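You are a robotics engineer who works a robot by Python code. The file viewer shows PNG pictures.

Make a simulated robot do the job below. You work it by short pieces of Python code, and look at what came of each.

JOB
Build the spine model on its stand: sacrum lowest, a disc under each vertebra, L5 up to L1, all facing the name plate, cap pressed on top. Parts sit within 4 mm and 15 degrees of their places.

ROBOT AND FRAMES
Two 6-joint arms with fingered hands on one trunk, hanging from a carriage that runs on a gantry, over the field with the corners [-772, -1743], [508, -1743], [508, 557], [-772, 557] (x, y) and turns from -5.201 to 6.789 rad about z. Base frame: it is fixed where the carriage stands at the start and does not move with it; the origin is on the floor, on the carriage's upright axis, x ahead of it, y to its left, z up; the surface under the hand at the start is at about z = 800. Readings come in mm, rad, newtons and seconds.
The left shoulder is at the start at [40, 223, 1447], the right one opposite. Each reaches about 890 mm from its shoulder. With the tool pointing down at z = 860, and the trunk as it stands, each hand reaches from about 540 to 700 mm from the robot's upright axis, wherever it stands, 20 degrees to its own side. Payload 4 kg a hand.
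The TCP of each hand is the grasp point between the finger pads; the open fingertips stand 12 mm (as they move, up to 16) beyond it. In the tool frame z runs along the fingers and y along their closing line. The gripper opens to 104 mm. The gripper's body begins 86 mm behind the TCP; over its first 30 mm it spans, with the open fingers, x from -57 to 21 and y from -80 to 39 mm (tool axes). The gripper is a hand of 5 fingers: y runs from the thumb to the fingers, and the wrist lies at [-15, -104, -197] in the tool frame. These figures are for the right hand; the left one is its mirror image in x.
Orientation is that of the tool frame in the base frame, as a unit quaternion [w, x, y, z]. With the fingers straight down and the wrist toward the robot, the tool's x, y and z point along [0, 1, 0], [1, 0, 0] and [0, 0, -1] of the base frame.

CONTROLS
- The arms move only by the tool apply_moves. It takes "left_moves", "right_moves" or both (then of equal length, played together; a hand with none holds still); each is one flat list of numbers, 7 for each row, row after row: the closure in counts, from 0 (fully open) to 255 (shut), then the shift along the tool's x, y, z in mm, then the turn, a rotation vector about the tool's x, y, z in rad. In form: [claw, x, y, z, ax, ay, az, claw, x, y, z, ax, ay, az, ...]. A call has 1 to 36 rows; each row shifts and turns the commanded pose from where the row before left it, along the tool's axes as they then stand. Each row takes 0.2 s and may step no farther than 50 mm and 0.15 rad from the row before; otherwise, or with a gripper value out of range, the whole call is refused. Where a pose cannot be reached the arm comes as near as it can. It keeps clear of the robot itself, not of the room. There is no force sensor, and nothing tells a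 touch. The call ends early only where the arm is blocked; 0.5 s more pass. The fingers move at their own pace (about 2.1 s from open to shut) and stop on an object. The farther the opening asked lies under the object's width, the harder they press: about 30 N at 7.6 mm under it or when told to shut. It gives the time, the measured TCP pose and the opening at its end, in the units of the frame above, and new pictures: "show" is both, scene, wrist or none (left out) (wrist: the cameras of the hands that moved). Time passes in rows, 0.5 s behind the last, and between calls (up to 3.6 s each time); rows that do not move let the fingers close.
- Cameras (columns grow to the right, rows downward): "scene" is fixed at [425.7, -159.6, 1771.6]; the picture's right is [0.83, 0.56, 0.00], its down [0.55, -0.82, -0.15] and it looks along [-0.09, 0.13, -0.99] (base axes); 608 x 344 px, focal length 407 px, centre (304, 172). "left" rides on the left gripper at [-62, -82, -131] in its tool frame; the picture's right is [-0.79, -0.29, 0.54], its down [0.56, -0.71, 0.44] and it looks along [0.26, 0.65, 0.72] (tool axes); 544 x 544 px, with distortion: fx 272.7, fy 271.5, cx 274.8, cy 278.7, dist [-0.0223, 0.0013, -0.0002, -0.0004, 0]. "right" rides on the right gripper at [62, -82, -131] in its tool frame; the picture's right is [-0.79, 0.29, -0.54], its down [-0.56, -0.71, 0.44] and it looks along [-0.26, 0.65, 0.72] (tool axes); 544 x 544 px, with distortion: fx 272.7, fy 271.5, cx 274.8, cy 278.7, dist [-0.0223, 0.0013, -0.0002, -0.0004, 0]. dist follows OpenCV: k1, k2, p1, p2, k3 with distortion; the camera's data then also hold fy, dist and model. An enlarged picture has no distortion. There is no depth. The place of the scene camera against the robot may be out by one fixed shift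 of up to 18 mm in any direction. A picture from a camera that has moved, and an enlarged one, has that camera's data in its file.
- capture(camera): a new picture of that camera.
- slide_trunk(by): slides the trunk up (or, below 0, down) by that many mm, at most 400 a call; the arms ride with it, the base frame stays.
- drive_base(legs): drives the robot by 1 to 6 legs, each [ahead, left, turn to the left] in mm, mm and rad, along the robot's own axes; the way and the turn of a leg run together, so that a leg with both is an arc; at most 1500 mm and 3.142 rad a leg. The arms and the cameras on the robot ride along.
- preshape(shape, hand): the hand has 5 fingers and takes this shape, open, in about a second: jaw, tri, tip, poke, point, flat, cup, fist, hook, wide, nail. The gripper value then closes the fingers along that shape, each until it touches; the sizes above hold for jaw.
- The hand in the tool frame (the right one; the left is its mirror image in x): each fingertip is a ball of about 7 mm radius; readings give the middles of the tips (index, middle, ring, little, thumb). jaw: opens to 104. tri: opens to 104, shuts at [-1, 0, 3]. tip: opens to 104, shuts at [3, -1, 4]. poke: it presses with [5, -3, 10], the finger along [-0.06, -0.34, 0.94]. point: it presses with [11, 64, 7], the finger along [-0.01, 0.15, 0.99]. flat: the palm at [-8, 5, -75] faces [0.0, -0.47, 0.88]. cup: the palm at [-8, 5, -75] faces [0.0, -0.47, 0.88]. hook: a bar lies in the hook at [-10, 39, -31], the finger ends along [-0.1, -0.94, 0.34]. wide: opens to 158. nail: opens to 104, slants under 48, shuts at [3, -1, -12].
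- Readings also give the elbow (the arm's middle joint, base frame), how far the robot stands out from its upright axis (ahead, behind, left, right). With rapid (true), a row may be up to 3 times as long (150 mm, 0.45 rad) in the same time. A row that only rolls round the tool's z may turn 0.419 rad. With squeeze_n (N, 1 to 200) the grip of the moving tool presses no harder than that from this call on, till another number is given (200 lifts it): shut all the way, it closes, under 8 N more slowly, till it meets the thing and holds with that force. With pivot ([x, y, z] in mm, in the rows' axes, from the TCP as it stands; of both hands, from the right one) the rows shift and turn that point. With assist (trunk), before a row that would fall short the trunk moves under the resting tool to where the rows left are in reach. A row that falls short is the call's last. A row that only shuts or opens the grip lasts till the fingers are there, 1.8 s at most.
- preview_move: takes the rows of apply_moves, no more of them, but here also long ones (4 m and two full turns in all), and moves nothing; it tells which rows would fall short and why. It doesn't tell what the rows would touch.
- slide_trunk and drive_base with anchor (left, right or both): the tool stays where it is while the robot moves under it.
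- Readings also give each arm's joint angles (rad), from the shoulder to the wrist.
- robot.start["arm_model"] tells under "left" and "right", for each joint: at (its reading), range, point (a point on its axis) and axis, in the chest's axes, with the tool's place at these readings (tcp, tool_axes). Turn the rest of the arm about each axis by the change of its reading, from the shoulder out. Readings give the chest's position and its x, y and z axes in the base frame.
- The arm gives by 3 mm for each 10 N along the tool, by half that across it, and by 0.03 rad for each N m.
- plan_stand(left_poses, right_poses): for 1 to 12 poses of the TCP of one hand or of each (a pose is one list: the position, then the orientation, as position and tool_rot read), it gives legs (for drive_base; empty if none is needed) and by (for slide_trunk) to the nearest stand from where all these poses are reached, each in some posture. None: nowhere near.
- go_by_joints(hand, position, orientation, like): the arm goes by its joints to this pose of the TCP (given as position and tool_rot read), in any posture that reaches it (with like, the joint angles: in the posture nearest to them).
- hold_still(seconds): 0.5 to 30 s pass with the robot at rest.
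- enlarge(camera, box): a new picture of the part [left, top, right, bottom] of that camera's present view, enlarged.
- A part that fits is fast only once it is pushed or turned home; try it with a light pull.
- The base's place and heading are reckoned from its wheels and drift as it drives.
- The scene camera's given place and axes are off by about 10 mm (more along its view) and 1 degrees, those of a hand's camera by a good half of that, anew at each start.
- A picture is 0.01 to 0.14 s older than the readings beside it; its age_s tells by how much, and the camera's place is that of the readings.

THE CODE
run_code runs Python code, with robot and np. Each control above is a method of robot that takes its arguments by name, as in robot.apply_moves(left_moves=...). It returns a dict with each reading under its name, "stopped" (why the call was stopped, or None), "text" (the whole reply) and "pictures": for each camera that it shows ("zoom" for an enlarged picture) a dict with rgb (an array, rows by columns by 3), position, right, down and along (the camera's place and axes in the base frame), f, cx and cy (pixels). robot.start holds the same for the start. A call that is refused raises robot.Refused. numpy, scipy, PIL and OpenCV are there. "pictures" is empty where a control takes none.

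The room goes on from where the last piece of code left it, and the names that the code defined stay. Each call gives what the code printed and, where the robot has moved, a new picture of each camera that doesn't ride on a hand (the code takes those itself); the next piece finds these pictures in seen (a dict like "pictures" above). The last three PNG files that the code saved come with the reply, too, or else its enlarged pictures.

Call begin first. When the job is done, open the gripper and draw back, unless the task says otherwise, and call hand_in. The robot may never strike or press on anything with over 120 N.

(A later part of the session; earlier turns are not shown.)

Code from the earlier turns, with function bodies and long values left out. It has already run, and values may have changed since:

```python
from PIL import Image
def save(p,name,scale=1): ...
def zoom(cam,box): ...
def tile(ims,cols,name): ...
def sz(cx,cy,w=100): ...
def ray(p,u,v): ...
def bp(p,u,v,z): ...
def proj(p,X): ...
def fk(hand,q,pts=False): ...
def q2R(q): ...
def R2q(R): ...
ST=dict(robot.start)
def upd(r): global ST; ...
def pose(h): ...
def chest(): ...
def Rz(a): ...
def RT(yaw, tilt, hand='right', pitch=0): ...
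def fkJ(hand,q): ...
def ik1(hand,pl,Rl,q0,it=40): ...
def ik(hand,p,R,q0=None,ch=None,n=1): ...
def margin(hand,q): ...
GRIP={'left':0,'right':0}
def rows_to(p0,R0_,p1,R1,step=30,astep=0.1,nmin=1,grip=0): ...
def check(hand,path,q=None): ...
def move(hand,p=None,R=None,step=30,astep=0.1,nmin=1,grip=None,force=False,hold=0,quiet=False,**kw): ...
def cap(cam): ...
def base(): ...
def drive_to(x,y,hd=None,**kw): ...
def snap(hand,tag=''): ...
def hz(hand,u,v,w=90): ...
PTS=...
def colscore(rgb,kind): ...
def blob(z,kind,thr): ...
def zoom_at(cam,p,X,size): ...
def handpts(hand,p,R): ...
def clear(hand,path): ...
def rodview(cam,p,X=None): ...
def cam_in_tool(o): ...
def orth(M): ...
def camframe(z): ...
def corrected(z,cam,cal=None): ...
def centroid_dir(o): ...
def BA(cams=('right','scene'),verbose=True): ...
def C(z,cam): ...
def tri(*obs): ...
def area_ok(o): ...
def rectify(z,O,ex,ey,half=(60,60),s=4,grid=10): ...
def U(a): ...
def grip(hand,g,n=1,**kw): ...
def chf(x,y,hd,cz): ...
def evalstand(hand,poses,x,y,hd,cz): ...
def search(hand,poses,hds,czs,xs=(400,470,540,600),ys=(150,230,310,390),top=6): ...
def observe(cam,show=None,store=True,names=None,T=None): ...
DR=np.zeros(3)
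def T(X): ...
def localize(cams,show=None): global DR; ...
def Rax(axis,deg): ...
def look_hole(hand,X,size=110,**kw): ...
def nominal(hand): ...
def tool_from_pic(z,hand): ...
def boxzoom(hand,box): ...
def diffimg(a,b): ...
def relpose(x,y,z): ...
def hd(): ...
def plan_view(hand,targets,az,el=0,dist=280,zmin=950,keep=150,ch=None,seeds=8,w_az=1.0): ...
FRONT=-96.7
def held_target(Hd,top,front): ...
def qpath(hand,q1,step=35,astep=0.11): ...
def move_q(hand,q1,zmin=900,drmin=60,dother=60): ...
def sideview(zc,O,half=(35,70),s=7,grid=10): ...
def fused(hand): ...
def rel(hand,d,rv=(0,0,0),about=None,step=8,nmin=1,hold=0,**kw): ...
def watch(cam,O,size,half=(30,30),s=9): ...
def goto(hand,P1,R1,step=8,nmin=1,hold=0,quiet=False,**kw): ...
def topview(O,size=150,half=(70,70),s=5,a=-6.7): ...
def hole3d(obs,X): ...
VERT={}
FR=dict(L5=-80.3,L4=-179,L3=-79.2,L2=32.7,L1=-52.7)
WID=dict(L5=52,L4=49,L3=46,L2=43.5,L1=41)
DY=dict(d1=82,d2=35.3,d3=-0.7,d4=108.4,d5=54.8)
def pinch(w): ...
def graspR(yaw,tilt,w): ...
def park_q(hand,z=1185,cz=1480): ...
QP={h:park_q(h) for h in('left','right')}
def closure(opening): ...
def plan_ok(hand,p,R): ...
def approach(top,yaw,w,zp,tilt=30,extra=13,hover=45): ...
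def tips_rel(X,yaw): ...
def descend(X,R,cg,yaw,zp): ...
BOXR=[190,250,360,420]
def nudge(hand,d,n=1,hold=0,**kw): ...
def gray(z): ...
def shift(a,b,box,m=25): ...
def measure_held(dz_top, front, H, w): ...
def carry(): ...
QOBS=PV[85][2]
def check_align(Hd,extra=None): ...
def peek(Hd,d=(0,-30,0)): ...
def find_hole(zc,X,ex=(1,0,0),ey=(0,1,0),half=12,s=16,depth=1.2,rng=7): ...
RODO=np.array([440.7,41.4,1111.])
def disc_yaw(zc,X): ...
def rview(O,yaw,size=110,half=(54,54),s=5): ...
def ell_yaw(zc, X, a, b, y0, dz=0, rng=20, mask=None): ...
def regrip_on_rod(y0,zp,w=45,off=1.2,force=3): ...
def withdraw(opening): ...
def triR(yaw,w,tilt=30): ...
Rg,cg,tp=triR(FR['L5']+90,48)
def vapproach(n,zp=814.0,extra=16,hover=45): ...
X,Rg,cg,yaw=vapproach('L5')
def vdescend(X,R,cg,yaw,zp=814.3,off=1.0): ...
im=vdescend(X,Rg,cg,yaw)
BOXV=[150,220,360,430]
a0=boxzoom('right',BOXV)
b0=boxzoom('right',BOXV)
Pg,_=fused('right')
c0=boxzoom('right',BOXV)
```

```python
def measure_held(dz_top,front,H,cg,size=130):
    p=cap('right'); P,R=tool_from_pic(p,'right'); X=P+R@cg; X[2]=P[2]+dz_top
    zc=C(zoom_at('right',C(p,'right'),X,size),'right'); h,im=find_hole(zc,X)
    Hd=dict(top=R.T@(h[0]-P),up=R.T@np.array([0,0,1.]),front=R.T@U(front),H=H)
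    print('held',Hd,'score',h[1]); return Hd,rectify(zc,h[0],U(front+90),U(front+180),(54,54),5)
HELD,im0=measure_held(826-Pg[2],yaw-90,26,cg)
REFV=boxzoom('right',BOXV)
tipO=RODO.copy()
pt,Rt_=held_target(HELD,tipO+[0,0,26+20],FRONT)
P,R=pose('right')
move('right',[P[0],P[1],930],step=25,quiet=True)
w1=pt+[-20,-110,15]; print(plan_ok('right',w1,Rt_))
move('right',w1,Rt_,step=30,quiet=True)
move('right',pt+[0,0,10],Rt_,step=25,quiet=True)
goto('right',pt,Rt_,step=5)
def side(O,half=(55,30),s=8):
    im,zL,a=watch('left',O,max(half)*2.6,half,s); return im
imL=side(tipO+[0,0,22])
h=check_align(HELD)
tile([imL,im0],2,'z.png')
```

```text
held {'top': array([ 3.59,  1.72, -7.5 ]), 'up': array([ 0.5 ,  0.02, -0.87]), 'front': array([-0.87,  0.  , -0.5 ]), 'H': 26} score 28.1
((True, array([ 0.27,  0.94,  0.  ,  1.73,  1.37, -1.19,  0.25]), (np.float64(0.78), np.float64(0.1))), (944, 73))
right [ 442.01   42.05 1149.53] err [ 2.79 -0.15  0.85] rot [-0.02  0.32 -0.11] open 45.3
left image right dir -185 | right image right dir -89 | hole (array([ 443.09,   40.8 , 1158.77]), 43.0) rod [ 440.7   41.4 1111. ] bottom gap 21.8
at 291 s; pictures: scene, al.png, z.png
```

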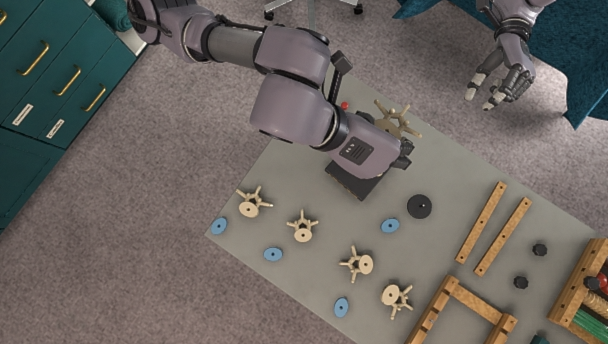

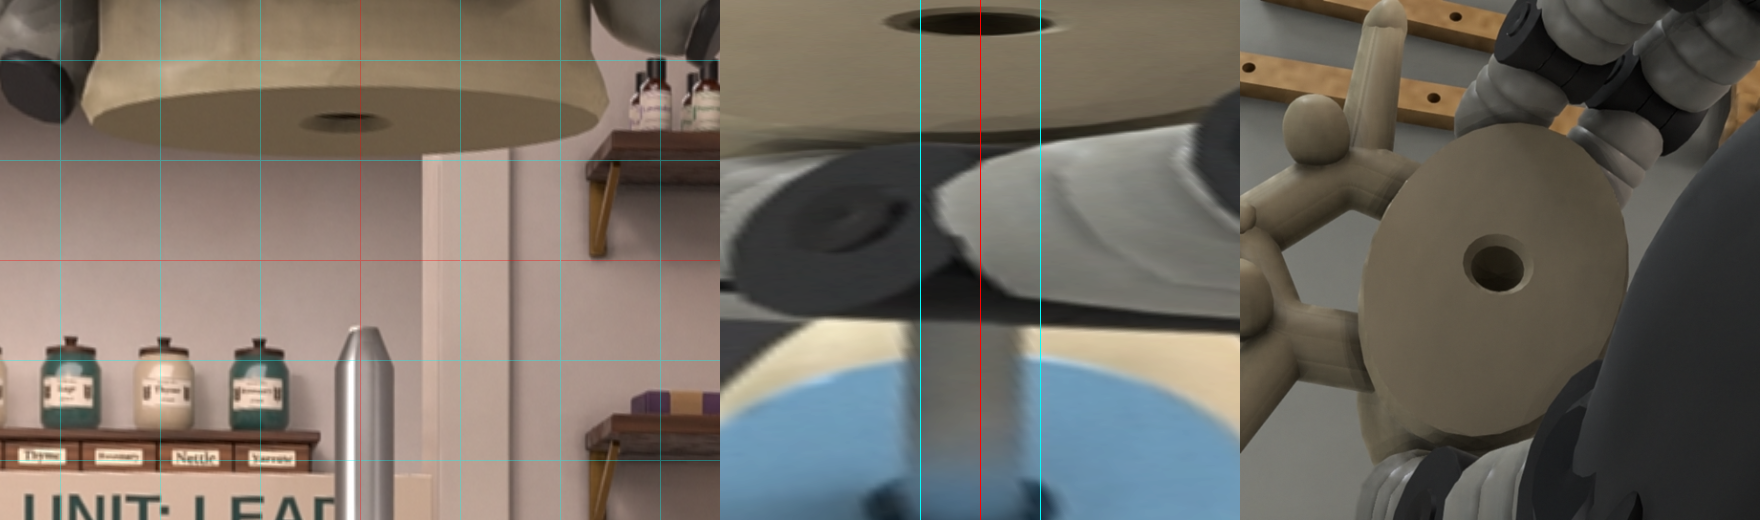

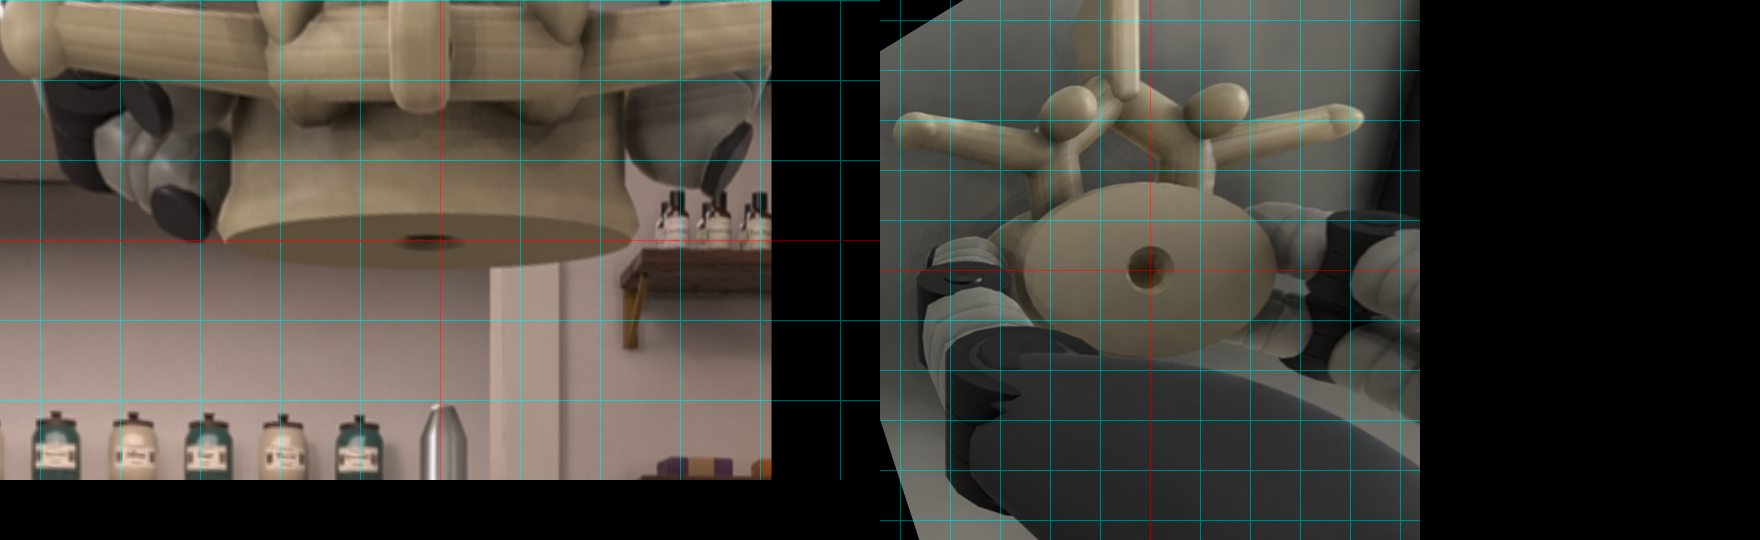

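```python
nudge('right',[-1.8,0.5,-16.5],4,hold=2)
h=check_align(HELD); print(fused('right')[0])
```

```text
left image right dir -185 | right image right dir -89 | hole (array([ 439.51,   40.3 , 1142.43]), 43.1) rod [ 440.7   41.4 1111. ] bottom gap 5.4
[ 438.39   41.3  1134.46]
at 293 s; pictures: scene, al.png
```

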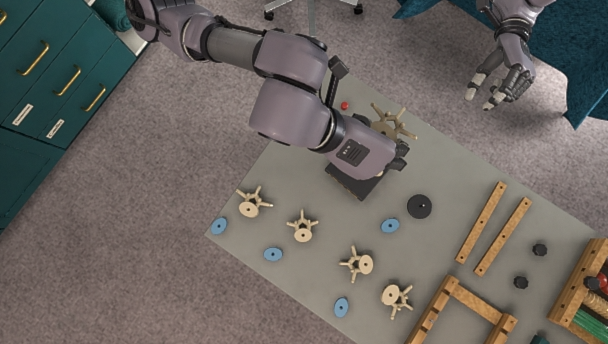

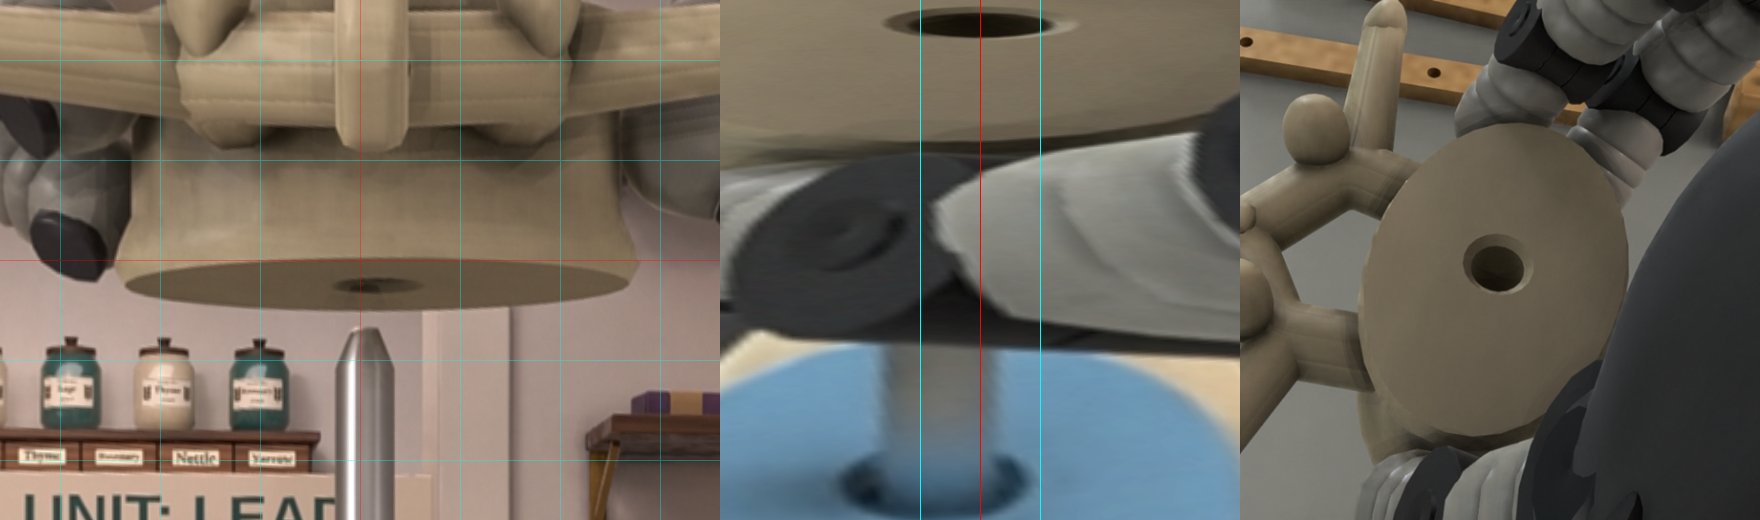

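```python
nudge('right',[1.2,1.2,-1.5],2,hold=2)
h=check_align(HELD); print(fused('right')[0])
```

```text
left image right dir -185 | right image right dir -89 | hole (array([ 440.61,   41.39, 1140.46]), 43.4) rod [ 440.7   41.4 1111. ] bottom gap 3.5
[ 439.65   42.29 1131.57]
at 293 s; pictures: scene, al.png
```

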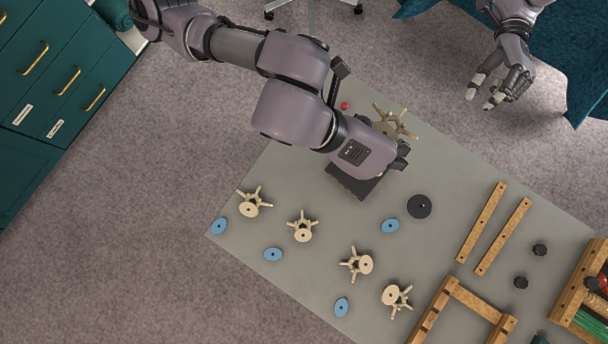

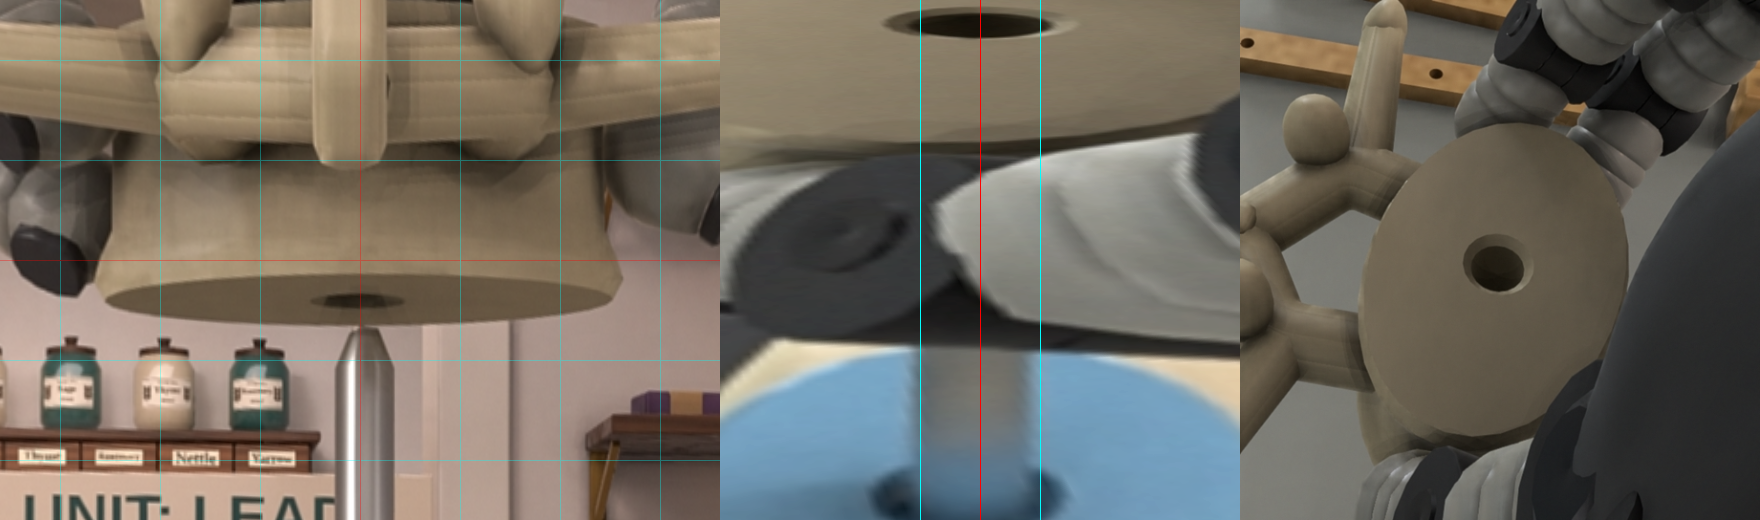

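```python
def held_state():
    P,R=fused('right'); return P+R@HELD['top']
def slide_down(ztop,seg=45,box=None,tbox=(150,130,290,330),first=None):
    box=BOXV if box is None else box
    ref=boxzoom('right',box); o0=ST['right_opening']
    while True:
        t=held_state(); dz=t[2]-ztop
        if dz<1.0: break
        d=min(dz,first or seg); first=None
        if 0<dz-d<8: d=dz
        e=(RODO-t)[:2]*0.5
        nudge('right',[e[0],e[1],-d],int(np.ceil(d/4.5)),hold=1)
        cur=boxzoom('right',box); s=shift(ref,cur,tbox); t=held_state()
        print('top',t,'shift px',s,'open',ST['right_opening'])
        if np.abs(s).max()>9 or abs(ST['right_opening']-o0)>3 or ST['stopped']: print('CHECK'); break
        if d==dz: break
    return ref,cur
ref,cur=slide_down(957.5,first=34)
imL=side(RODO*[1,1,0]+[0,0,935],(55,34))
Image.fromarray(np.hstack([imL,cur['rgb'],diffimg(ref,cur)]).astype(np.uint8)[:, :1990]).save('z.png')
```

```text
top [ 440.38   42.39 1106.32] shift px [-0.22  1.1 ] open 45.4
top [ 440.22   41.63 1061.97] shift px [-0.01  0.87] open 45.4
top [ 440.99   42.62 1017.71] shift px [0.15 1.51] open 45.4
top [441.88  41.81 971.89] shift px [0.39 1.11] open 45.3
top [441.52  42.8  957.34] shift px [0.33 1.19] open 45.3
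at 304 s; pictures: scene, z.png
```

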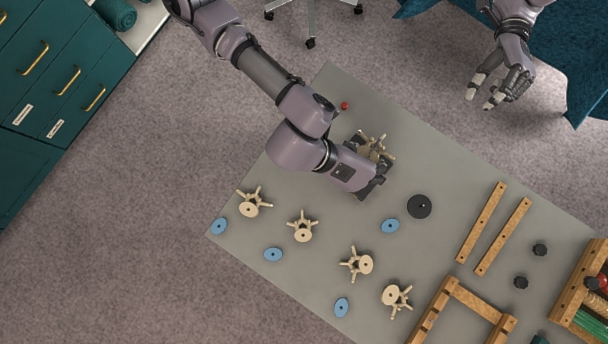

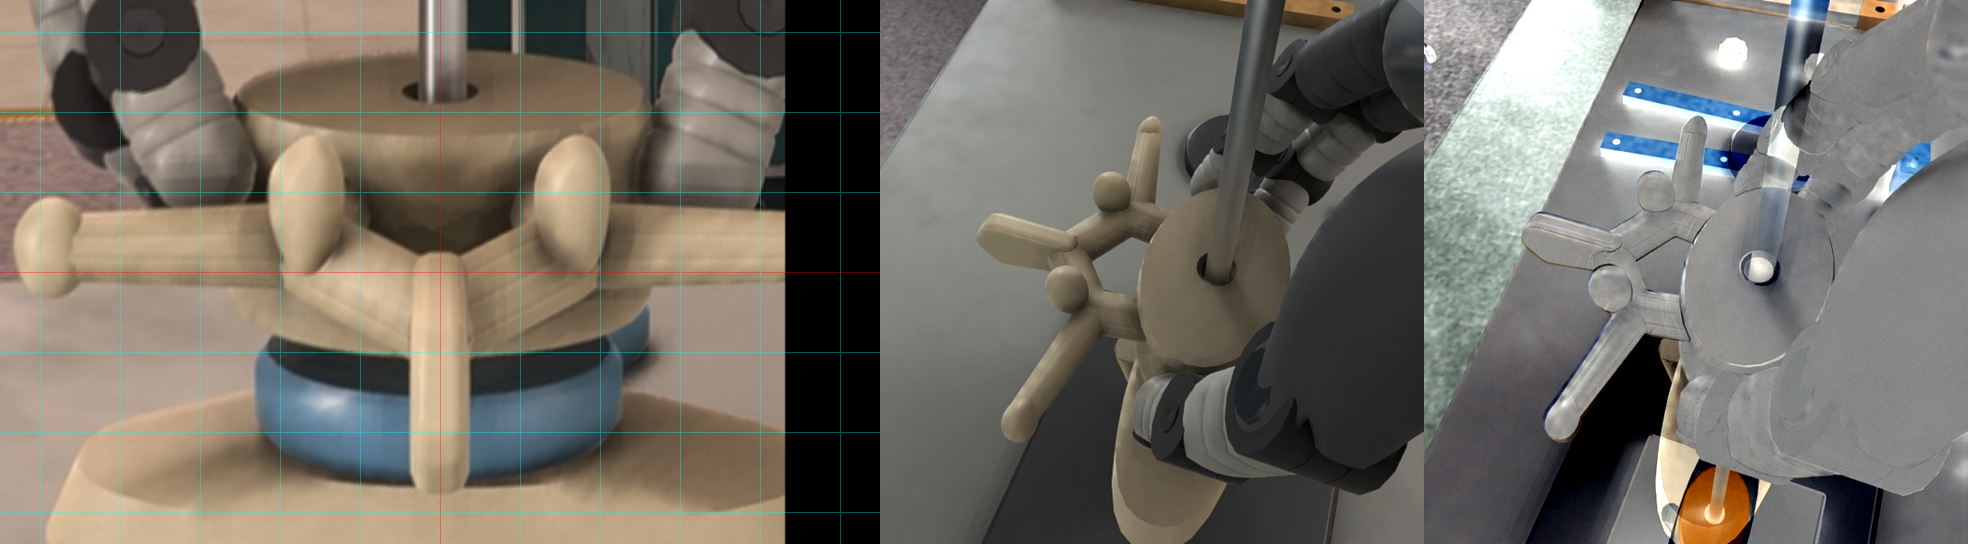

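```python
nudge('right',[-0.3,-0.4,-5.6],3,hold=1)
i1=side(RODO*[1,1,0]+[0,0,935],(55,34),6)
grip('right',closure(57),2)
withdraw(66)
move('right',[470,-150,1150],quiet=True)
i2=side(RODO*[1,1,0]+[0,0,935],(55,34),6)
im1,zS=topview([441.1,41.9,951.5],half=(65,65))
tile([i1,i2,im1],3,'z.png')
```

```text
at 312 s; pictures: scene, z.png
```

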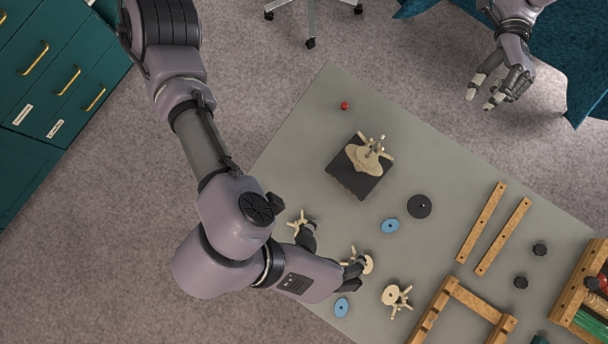

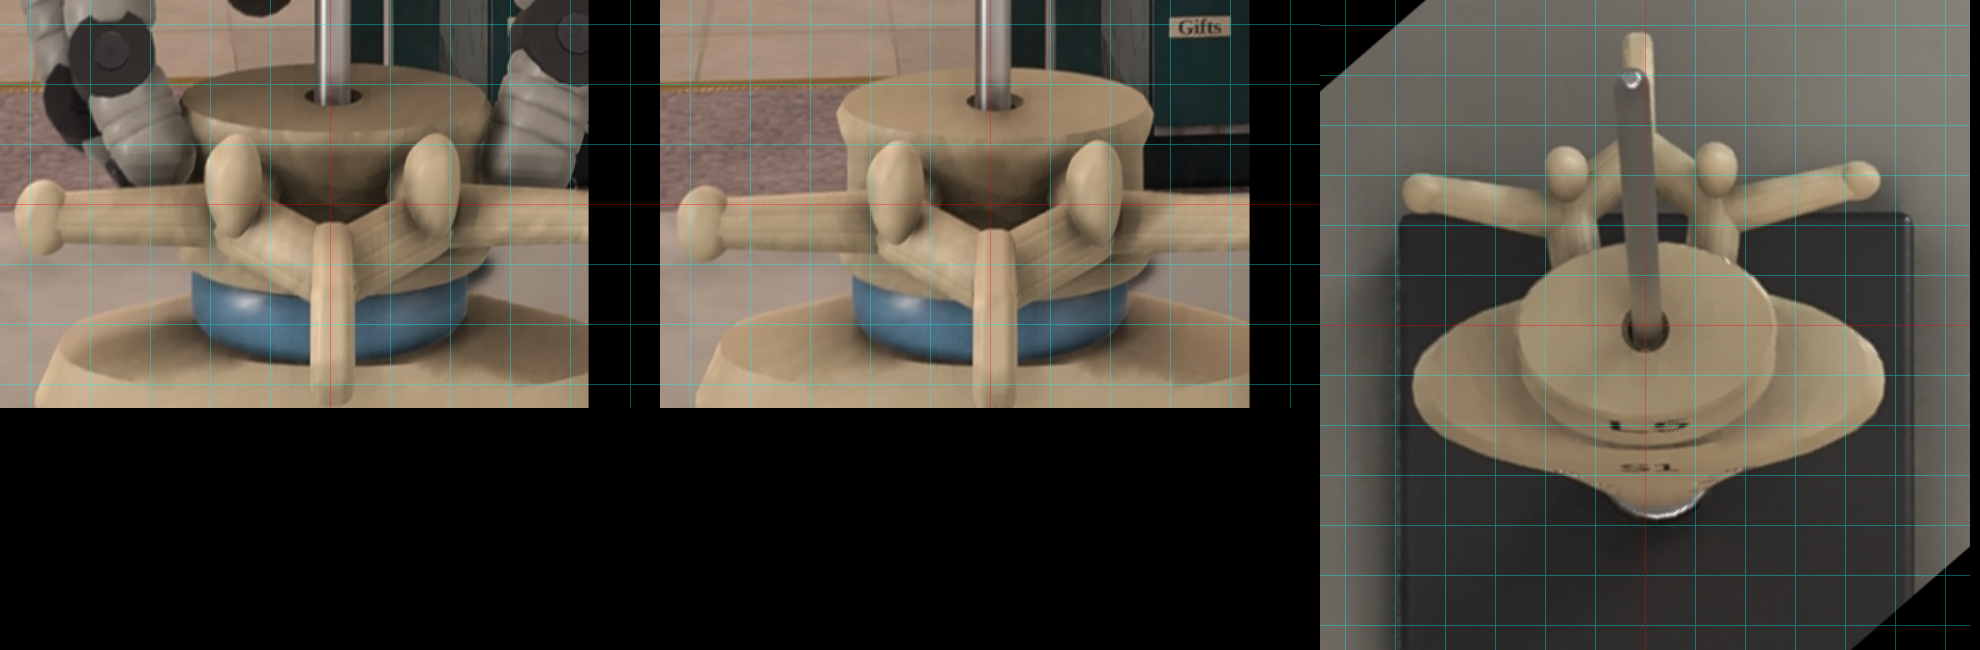

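```python
for k in ('d3',): PTS.pop(k,None)
def travel(x,y,h,via=None):
    if ST['chest position'][2]<1470: upd(robot.slide_trunk(by=float(1480-ST['chest position'][2])))
    if np.abs(np.array(ST['left_joint angles'])-QP['left']).max()>0.1: move_q('left',QP['left'],zmin=900)
    if np.abs(np.array(ST['right_joint angles'])-QP['right']).max()>0.1 and not HOLDING: move_q('right',QP['right'],zmin=850,drmin=30)
    for w in (via or []): drive_to(*w)
    drive_to(x,y,h)
HOLDING=False
upd(robot.slide_trunk(by=38))
upd(robot.preshape(shape='tip',hand='right')); GRIP['right']=0
print(relpose(540,-340,1185))
move('right',[440,-120,1185],quiet=True)
travel(-66,-32,22)
p=localize(['left','right']); save(p,'l.png')
```

```text
[ 435.31   10.82 1185.  ]
rows 18 zmin 1012 rod 244 other 358
left [ 555.8  685.7 1185.8] [0.332, 0.689, 0.0, 1.812, 1.173, -1.381, 0.253]
rows 4 zmin 1171 rod 88 other 622
right [ 437.8   12.3 1184.7] [0.33, 0.696, 0.0, 1.803, 1.19, -1.375, 0.244]
base [-64.3, -29.4, 0.365] chest [-65.0, -30.3, 1479.5] R [562.2, -155.2, 1184.7] L [316.4, 482.8, 1184.8]
left [('d5', 1.01), ('cap', 0.33)]
right [('d4', 1.01), ('d5', 0.98), ('cap', 0.34)]
DR [ 1.87  0.7  -0.03] res [array([-2.1, -0.1]), array([-0.5, -0.8]), array([-0.2,  0.2]), array([ 0.4, -0. ]), array([0.9, 0.6])]
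at 327 s; pictures: scene, l.png
```

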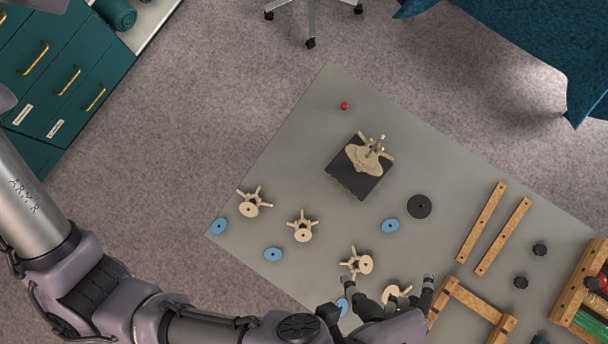

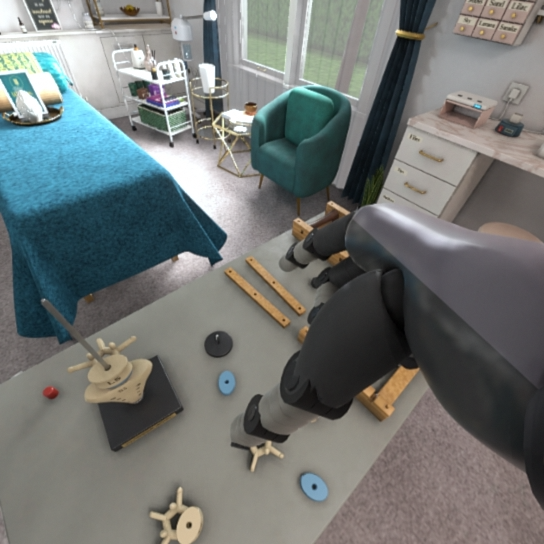

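```python
def centre_on(X,cg,yaw,zp,off=1.5,size=90):
    h,p,zc,im=look_hole('right',X,size); Pp,Rp=tool_from_pic(p,'right'); P,R=fused('right')
    h,im=find_hole(zc,[h[0][0],h[0][1],X[2]+Pp[2]-P[2]])
    d=(h[0]-Rp@cg+U(yaw+90)*off)-Pp; d[2]=zp-(P+R@cg)[2]; print('centre nudge',d,h); assert np.abs(d[:2]).max()<4.5
    nudge('right',d,2,hold=1)
def disc_pick(n,yaw0=None,top=None):
    yaw0=DY[n] if yaw0 is None else yaw0
    top=np.r_[PTS[n][:2],810.5] if top is None else top
    X,Rg,cg,im=approach(top,yaw0,45,809.3); yaw=yaw0+DR[2]
    tg=np.array([X[0],X[1],809.3])-Rg@cg+U(yaw+90)*1.5
    goto('right',tg+[0,0,14],Rg,step=12,quiet=True,hold=1)
    goto('right',tg+[0,0,5],Rg,step=4,quiet=True,hold=1)
    a=boxzoom('right',BOXR)
    centre_on(X,cg,yaw,811.2)
    for k in range(6):
        b=boxzoom('right',BOXR); st=shift(a,b,(190,400,300,490)); si=shift(a,b,(280,20,380,110)); z=fused('right')[0][2]
        print(k,round(z,1),st,si)
        if max(np.abs(st).max(),np.abs(si).max())>0.8 or z<809.0: break
        nudge('right',[0,0,-0.8])
    im2,zc=rview(X,yaw,100)
    tile([im,im2],2,'z.png')
    return X,Rg,cg,yaw
X,Rg,cg,yaw=disc_pick('d2')
```

```text
((True, array([-0.36,  0.71,  0.  ,  1.71,  1.32, -0.77, -0.17]), (np.float64(0.63), np.float64(0.09))), (911, 211))
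hole (array([ 386.71, -246.55,  810.5 ]), 36.0) vs predicted [ 388.89 -245.48  810.5 ] open 57.5
centre nudge [ 0.69  0.24 -2.99] (array([ 387.77, -246.86,  810.27]), 32.7)
0 811.5 [-0.    0.02] [0.06 0.06]
1 811.7 [-0.01  0.02] [0.05 0.06]
2 811.3 [-0.    0.02] [0.08 0.07]
3 810.8 [-1.63  0.28] [0.08 0.09]
at 338 s; pictures: scene, z.png
```

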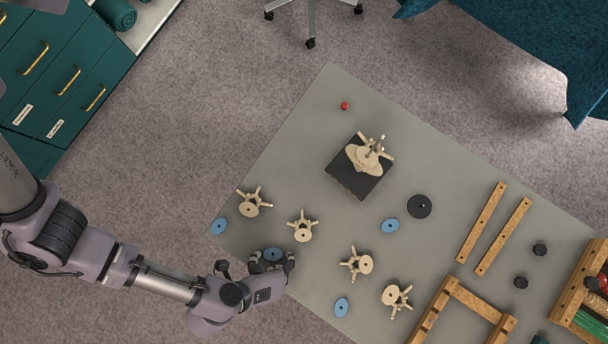

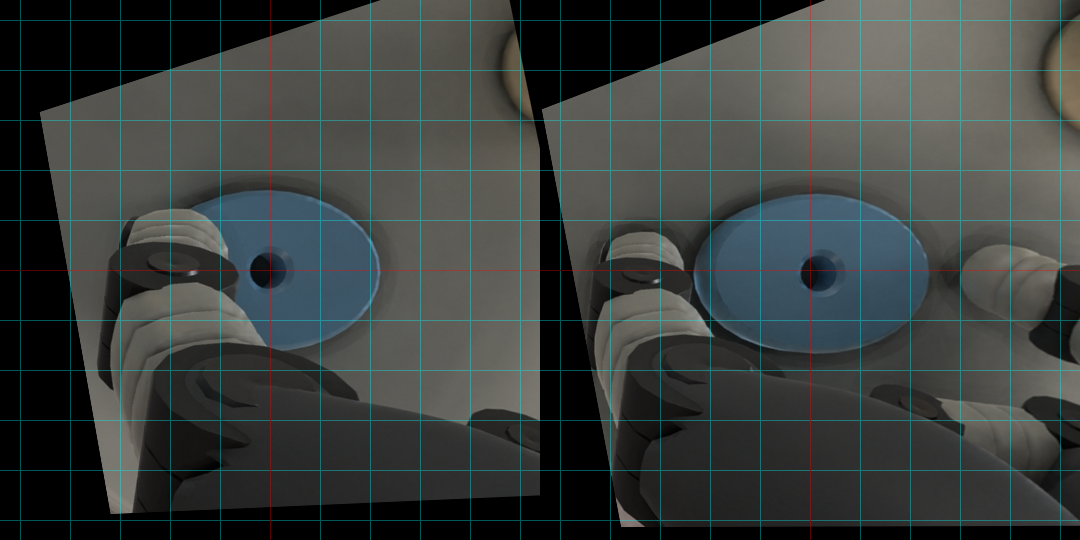

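```python
def disc_lift():
    grip('right',closure(50),2); grip('right',255,3,squeeze_n=3)
    b=boxzoom('right',BOXR); Pg,_=fused('right'); o=ST['right_opening']
    nudge('right',[0,0,8],4,hold=2)
    c=boxzoom('right',BOXR); s=shift(b,c,(215,235,285,295)); print('grip z',Pg[2],'open',o,ST['right_opening'],'shift',s)
    return Pg,np.abs(s).max()<6 and ST['right_opening']>37,b,c
Pg,ok,b,c=disc_lift()
assert ok
HELD,im0=measure_held(810.5-Pg[2],yaw-90,10,cg,90)
L1top=T(VERT['L1']); L1top[2]=826.5
pt,Rt_=held_target(HELD,L1top+[0,0,10],FR['L1']+DR[2])
nudge('right',[0,0,36],6)
move('right',pt+[0,0,16],Rt_,step=12,hold=2)
im,zc=rview(L1top+[0,0,26],FR['L1']+90,130)
tile([c['rgb'],im0,im],3,'z.png')
```

```text
grip z 810.141674636662 open 40.4 39.7 shift [1.76 0.33]
held {'top': array([ 2.94, -3.33,  1.46]), 'up': array([ 0.49, -0.05, -0.87]), 'front': array([-0.86,  0.13, -0.5 ]), 'H': 10} score 25.3
right at [ 428.7 -168.5  851.8] err [ 1.3   1.51 -0.34] rot err [ 0.1   0.14 -0.39] open 39.1 (np.float64(0.78), np.float64(0.04))
at 346 s; pictures: scene, z.png
```

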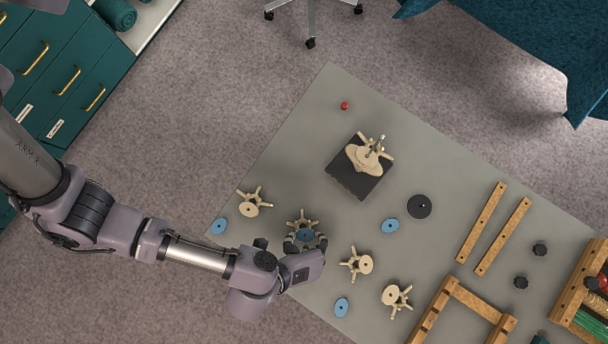

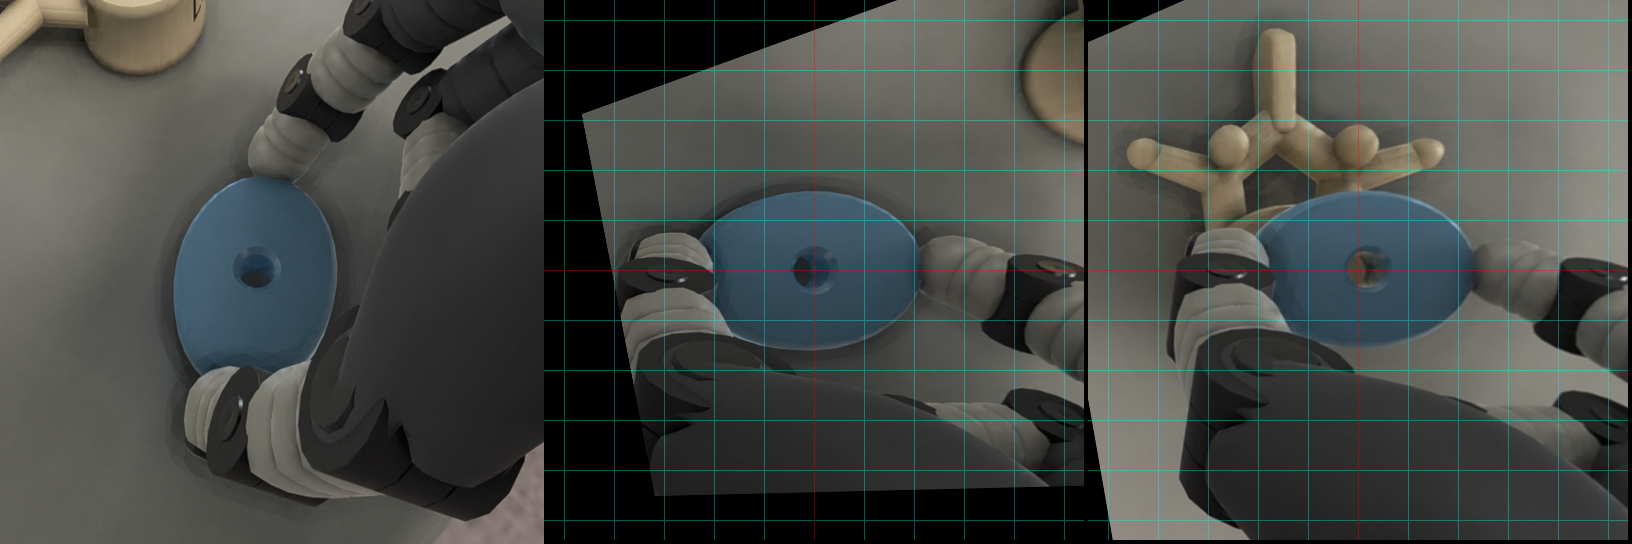

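```python
def regrasp_on_support(pt,Rt_,top,yaw,force=5):
    goto('right',pt+[0,0,0.2],Rt_,step=4,hold=1)
    grip('right',closure(56),2)
    X=np.array(top,float)
    Rg,cg=graspR(yaw,30,45)
    centre_on(X,cg,yaw,X[2]-5.0)
    im,zc=rview(X,yaw,100); print('yaw fit',ell_yaw(zc,X,21.3,14.8,yaw,rng=12),yaw)
    a=boxzoom('right',BOXR)
    grip('right',closure(50),2); grip('right',255,3,squeeze_n=force)
    b=boxzoom('right',BOXR); Pg,_=fused('right'); o=ST['right_opening']
    nudge('right',[0,0,8],4,hold=2)
    c=boxzoom('right',BOXR); print('grip z',Pg[2],'open',o,ST['right_opening'],'shift',shift(b,c,(215,225,285,285)))
    Hd,im2=measure_held(X[2]-Pg[2],yaw-90,10,cg,90)
    tile([im,im2,diffimg(b,c)],3,'z.png')
    return Hd
HELD=regrasp_on_support(pt,Rt_,L1top+[0,0,10],FR['L1']+90+DR[2])
```

```text
right [ 428.29 -169.57  836.19] err [ 0.89  0.44 -0.15] rot [ 0.18 -0.06  0.13] open 39.2
centre nudge [-2.38 -1.27 -2.06] (array([ 422.77, -167.63,  836.02]), 31.2)
yaw fit (76.7, 43.26674707987455, 0.5, -0.6, 0.3) 37.26674707987455
grip z 832.7367287234533 open 40.6 40.6 shift [-1.03 -1.13]
held {'top': array([ 5.28, -0.18, -1.32]), 'up': array([ 0.49, -0.06, -0.87]), 'front': array([-0.86,  0.13, -0.5 ]), 'H': 10} score 22.7
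at 354 s; pictures: scene, z.png
```

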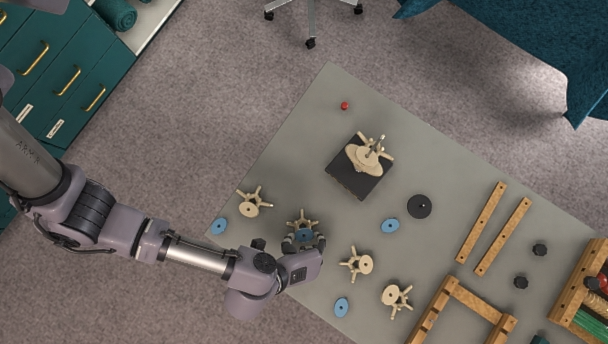

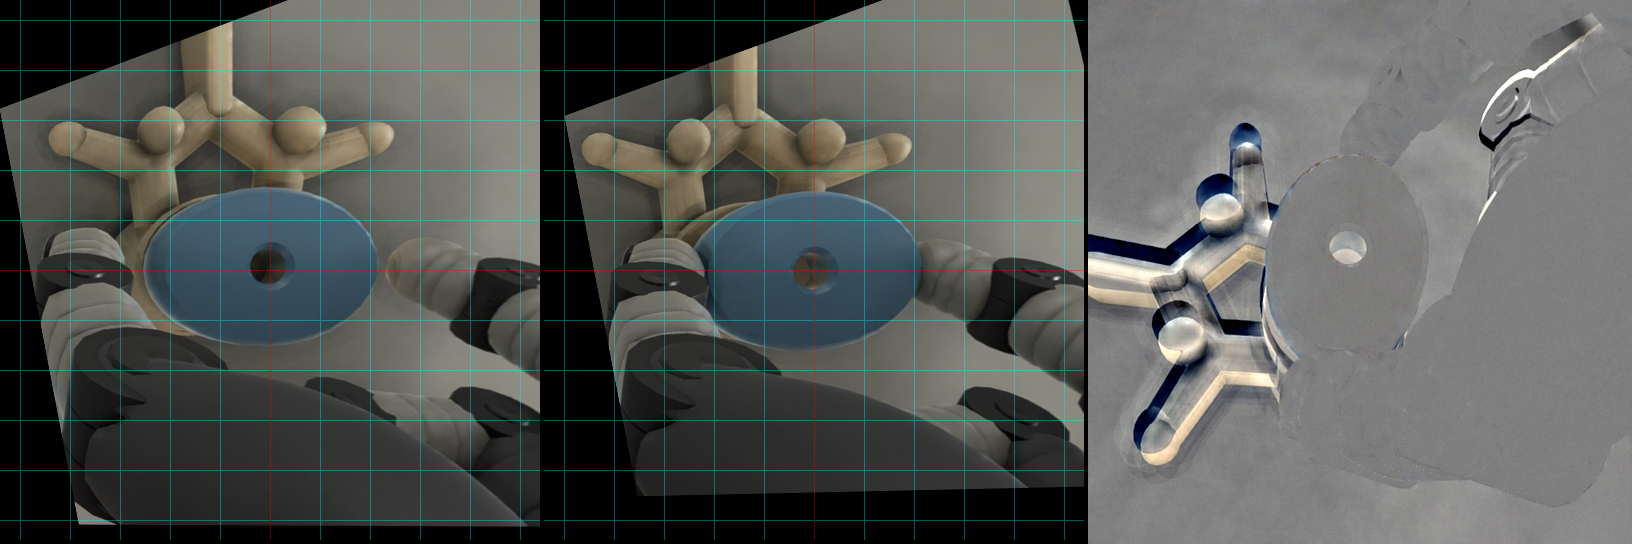

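```python
REFR=boxzoom('right',BOXR)
def at_stand(gap=20):
    global tipO,RODO
    upd(robot.slide_trunk(by=float(1465-ST['chest position'][2])))
    # look at the tip with the hand camera from beside the part
    pt,Rt_=held_target(HELD,RODO+[0,0,HELD['H']+gap],FRONT)
    offv=np.array([0,-34.,0]) if HELD['H']<15 else np.array([62,-12.,0])
    goto('right',pt+offv,Rt_,step=12,hold=2,quiet=True)
    pr=cap('right'); zt=C(zoom_at('right',C(pr,'right'),RODO,60),'right')
    im=rectify(zt,RODO,[1,0,0],[0,1,0],(13,13),20,1)
    move_q('left',QOBS)
    return im
carry()
im=at_stand()
e=boxzoom('right',BOXR); print(shift(REFR,e,(215,225,285,285)),ST['right_opening'])
imL,zL,a=watch('left',RODO+[0,0,12],110,(36,26),10)
Image.fromarray(np.hstack([im,imL,np.asarray(e['rgb'])[:520]]).astype(np.uint8)).save('z.png')
```

```text
((True, array([ 0.21,  0.54,  0.  ,  2.05,  0.83, -1.44,  0.6 ]), (np.float64(0.47), np.float64(0.11))), (919, 164))
right at [ 525.3 -118.9 1176.7] err [-0.77 -0.44  0.46] rot err [-0.25 -0.07  0.32] open 39.7 (np.float64(0.47), np.float64(0.09))
base [-40.2, 438.7, -0.157] chest [-38.5, 436.6, 1480.8] R [425.3, 62.5, 1177.4] L [550.4, 685.9, 1184.1]
rows 18 zmin 988 rod 215 other 217
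left [ 556.4  237.6 1051.8] [0.661, -0.159, 0.0, 0.642, 1.747, -1.002, -1.347]
[ -0.72 -10.85] 39.4
at 369 s; pictures: scene, z.png
```

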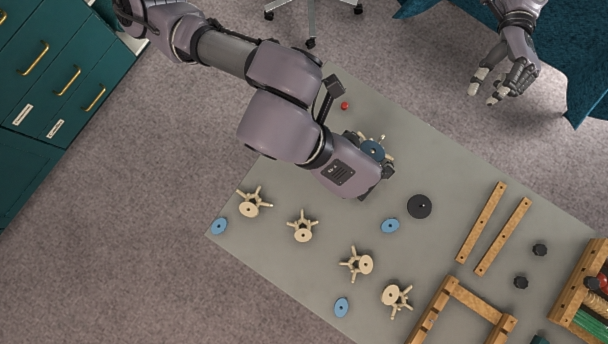

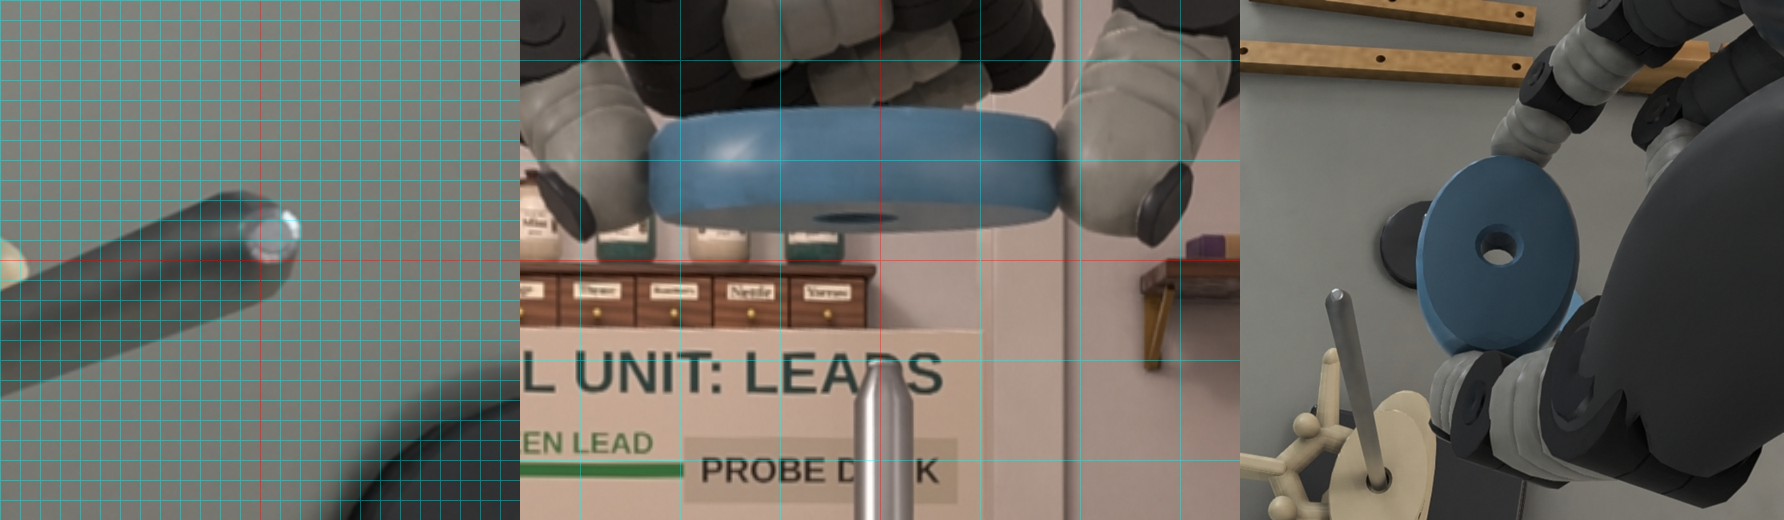

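```python
RODO=np.array([441.2,42.7,1111.]); tipO=RODO.copy()
t=held_state(); im,zc=rview(t,-6.7,100,(34,34),8)
tile([REFR['rgb'],e['rgb'],im],3,'z.png'); print(ST['right_fingertips'])
```

```text
[[8.2, 27.3, 4.1], [-9.6, -2.7, -56.7], [-26.8, -4.8, -64.4], [-42.5, -7.7, -68.6], [-0.6, -28.3, 2.5]]
at 369 s; pictures: z.png
```

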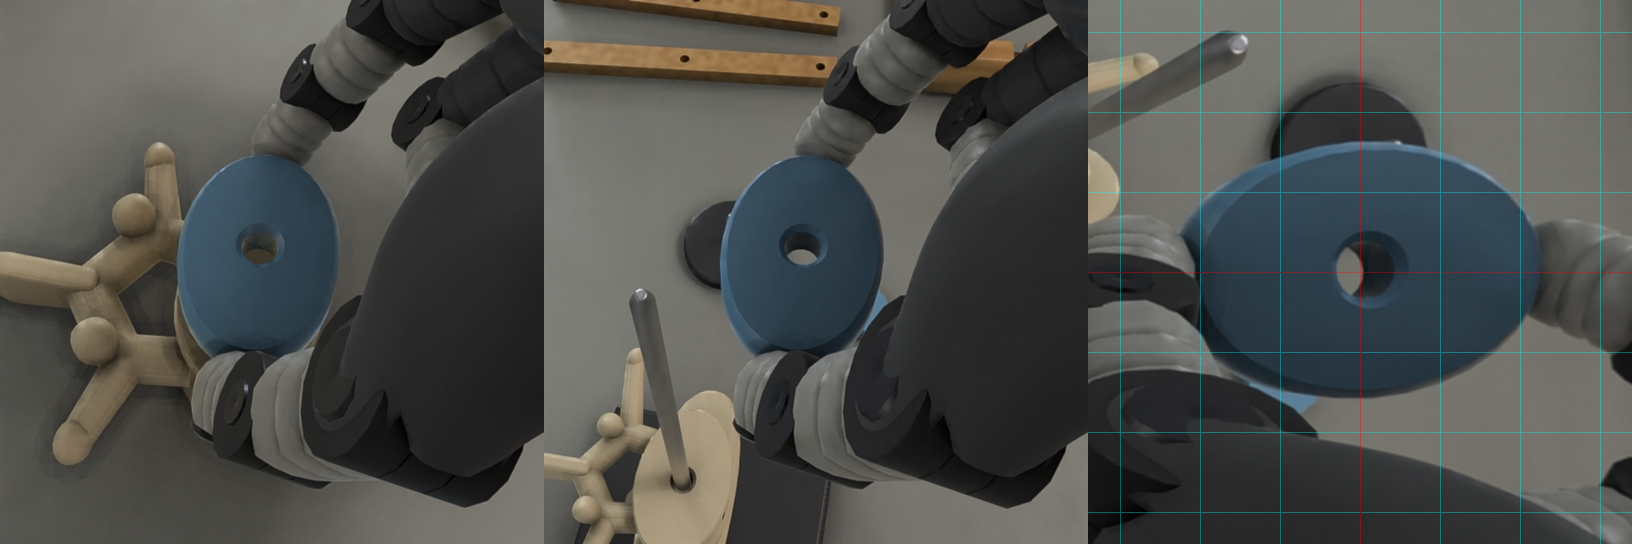

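```python
def refresh_held():
    pr=cap('right'); P,R=tool_from_pic(pr,'right'); top=P+R@HELD['top']
    h,_=find_hole(C(zoom_at('right',C(pr,'right'),top,70),'right'),top); print('held moved',h[0]-top,h[1]); HELD['top']=R.T@(h[0]-P)
def over_rod(yawfix=0):
    refresh_held()
    pt,Rt_=held_target(HELD,RODO+[0,0,HELD['H']+5],FRONT+yawfix)
    goto('right',pt+[0,0,12],Rt_,step=12,hold=2,quiet=True)
    goto('right',pt,Rt_,step=4,hold=2)
    return check_align(HELD)
h=over_rod(-2)
```

```text
held moved [-0.12  0.12  0.  ] 30.5
right [ 439.33   39.79 1120.46] err [-0.87  0.99 -1.78] rot [ 0.36  0.14 -0.06] open 39.4
left image right dir -184 | right image right dir -93 | hole (array([ 440.48,   43.51, 1123.6 ]), 31.2) rod [ 441.2   42.7 1111. ] bottom gap 2.6
at 371 s; pictures: scene, al.png
```

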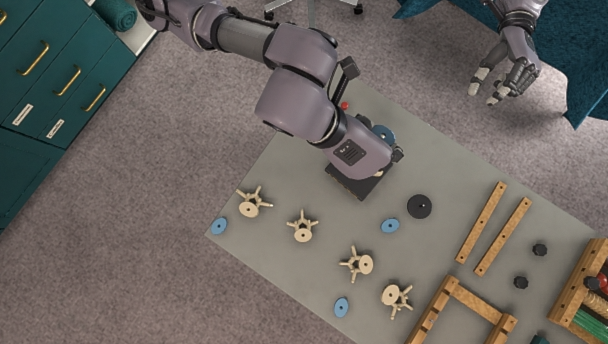

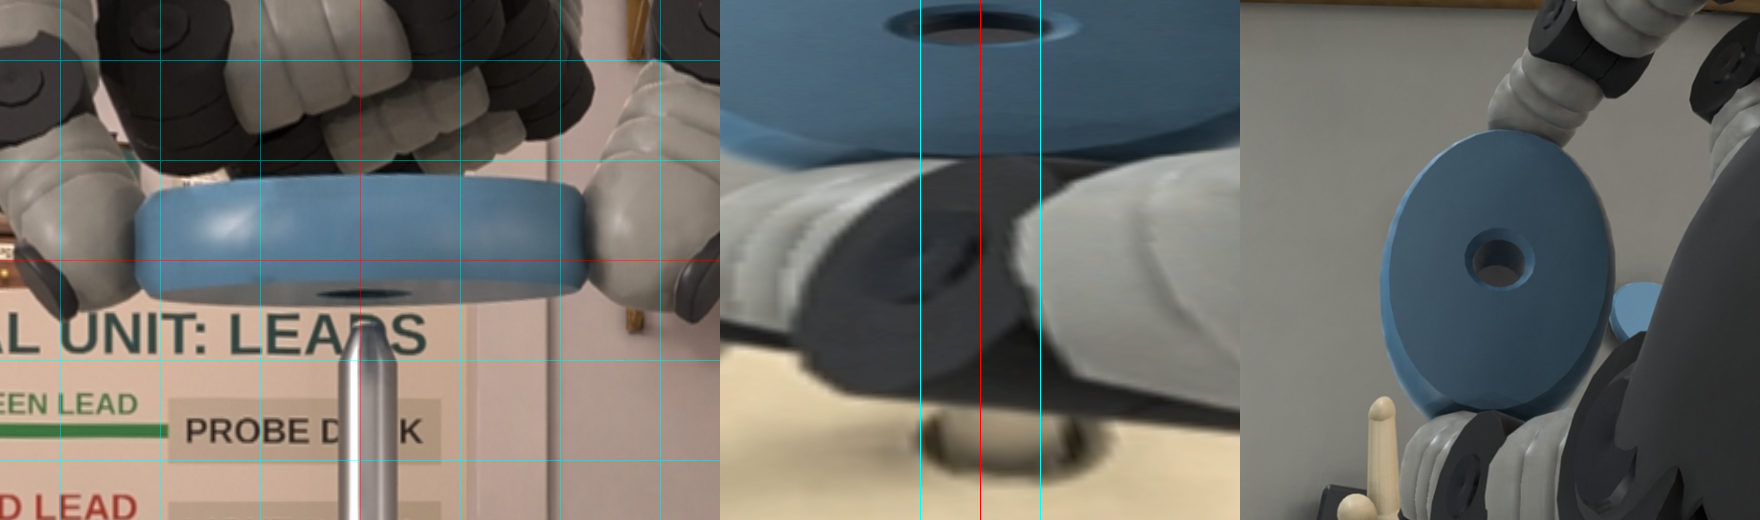

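```python
RODO=np.array([440.6,42.5,1111.]); tipO=RODO.copy()
ref=boxzoom('right',BOXR)
nudge('right',[-0.2,-0.9,-0.5],1,hold=1)
nudge('right',[0,0,-20],8,hold=1)
cur=boxzoom('right',BOXR); print(held_state(),ST['right_opening'],shift(ref,cur,(280,20,380,110)),shift(ref,cur,(190,360,300,460)))
imL,zL,a=watch('left',RODO+[0,0,-12],110,(36,27),10)
Image.fromarray(np.hstack([imL,np.asarray(cur['rgb'])[:540],diffimg(ref,cur)[:540]]).astype(np.uint8)).save('z.png')
```

```text
[ 441.53   41.68 1104.56] 39.4 [-0.29  1.81] [0.27 3.63]
at 374 s; pictures: scene, z.png
```

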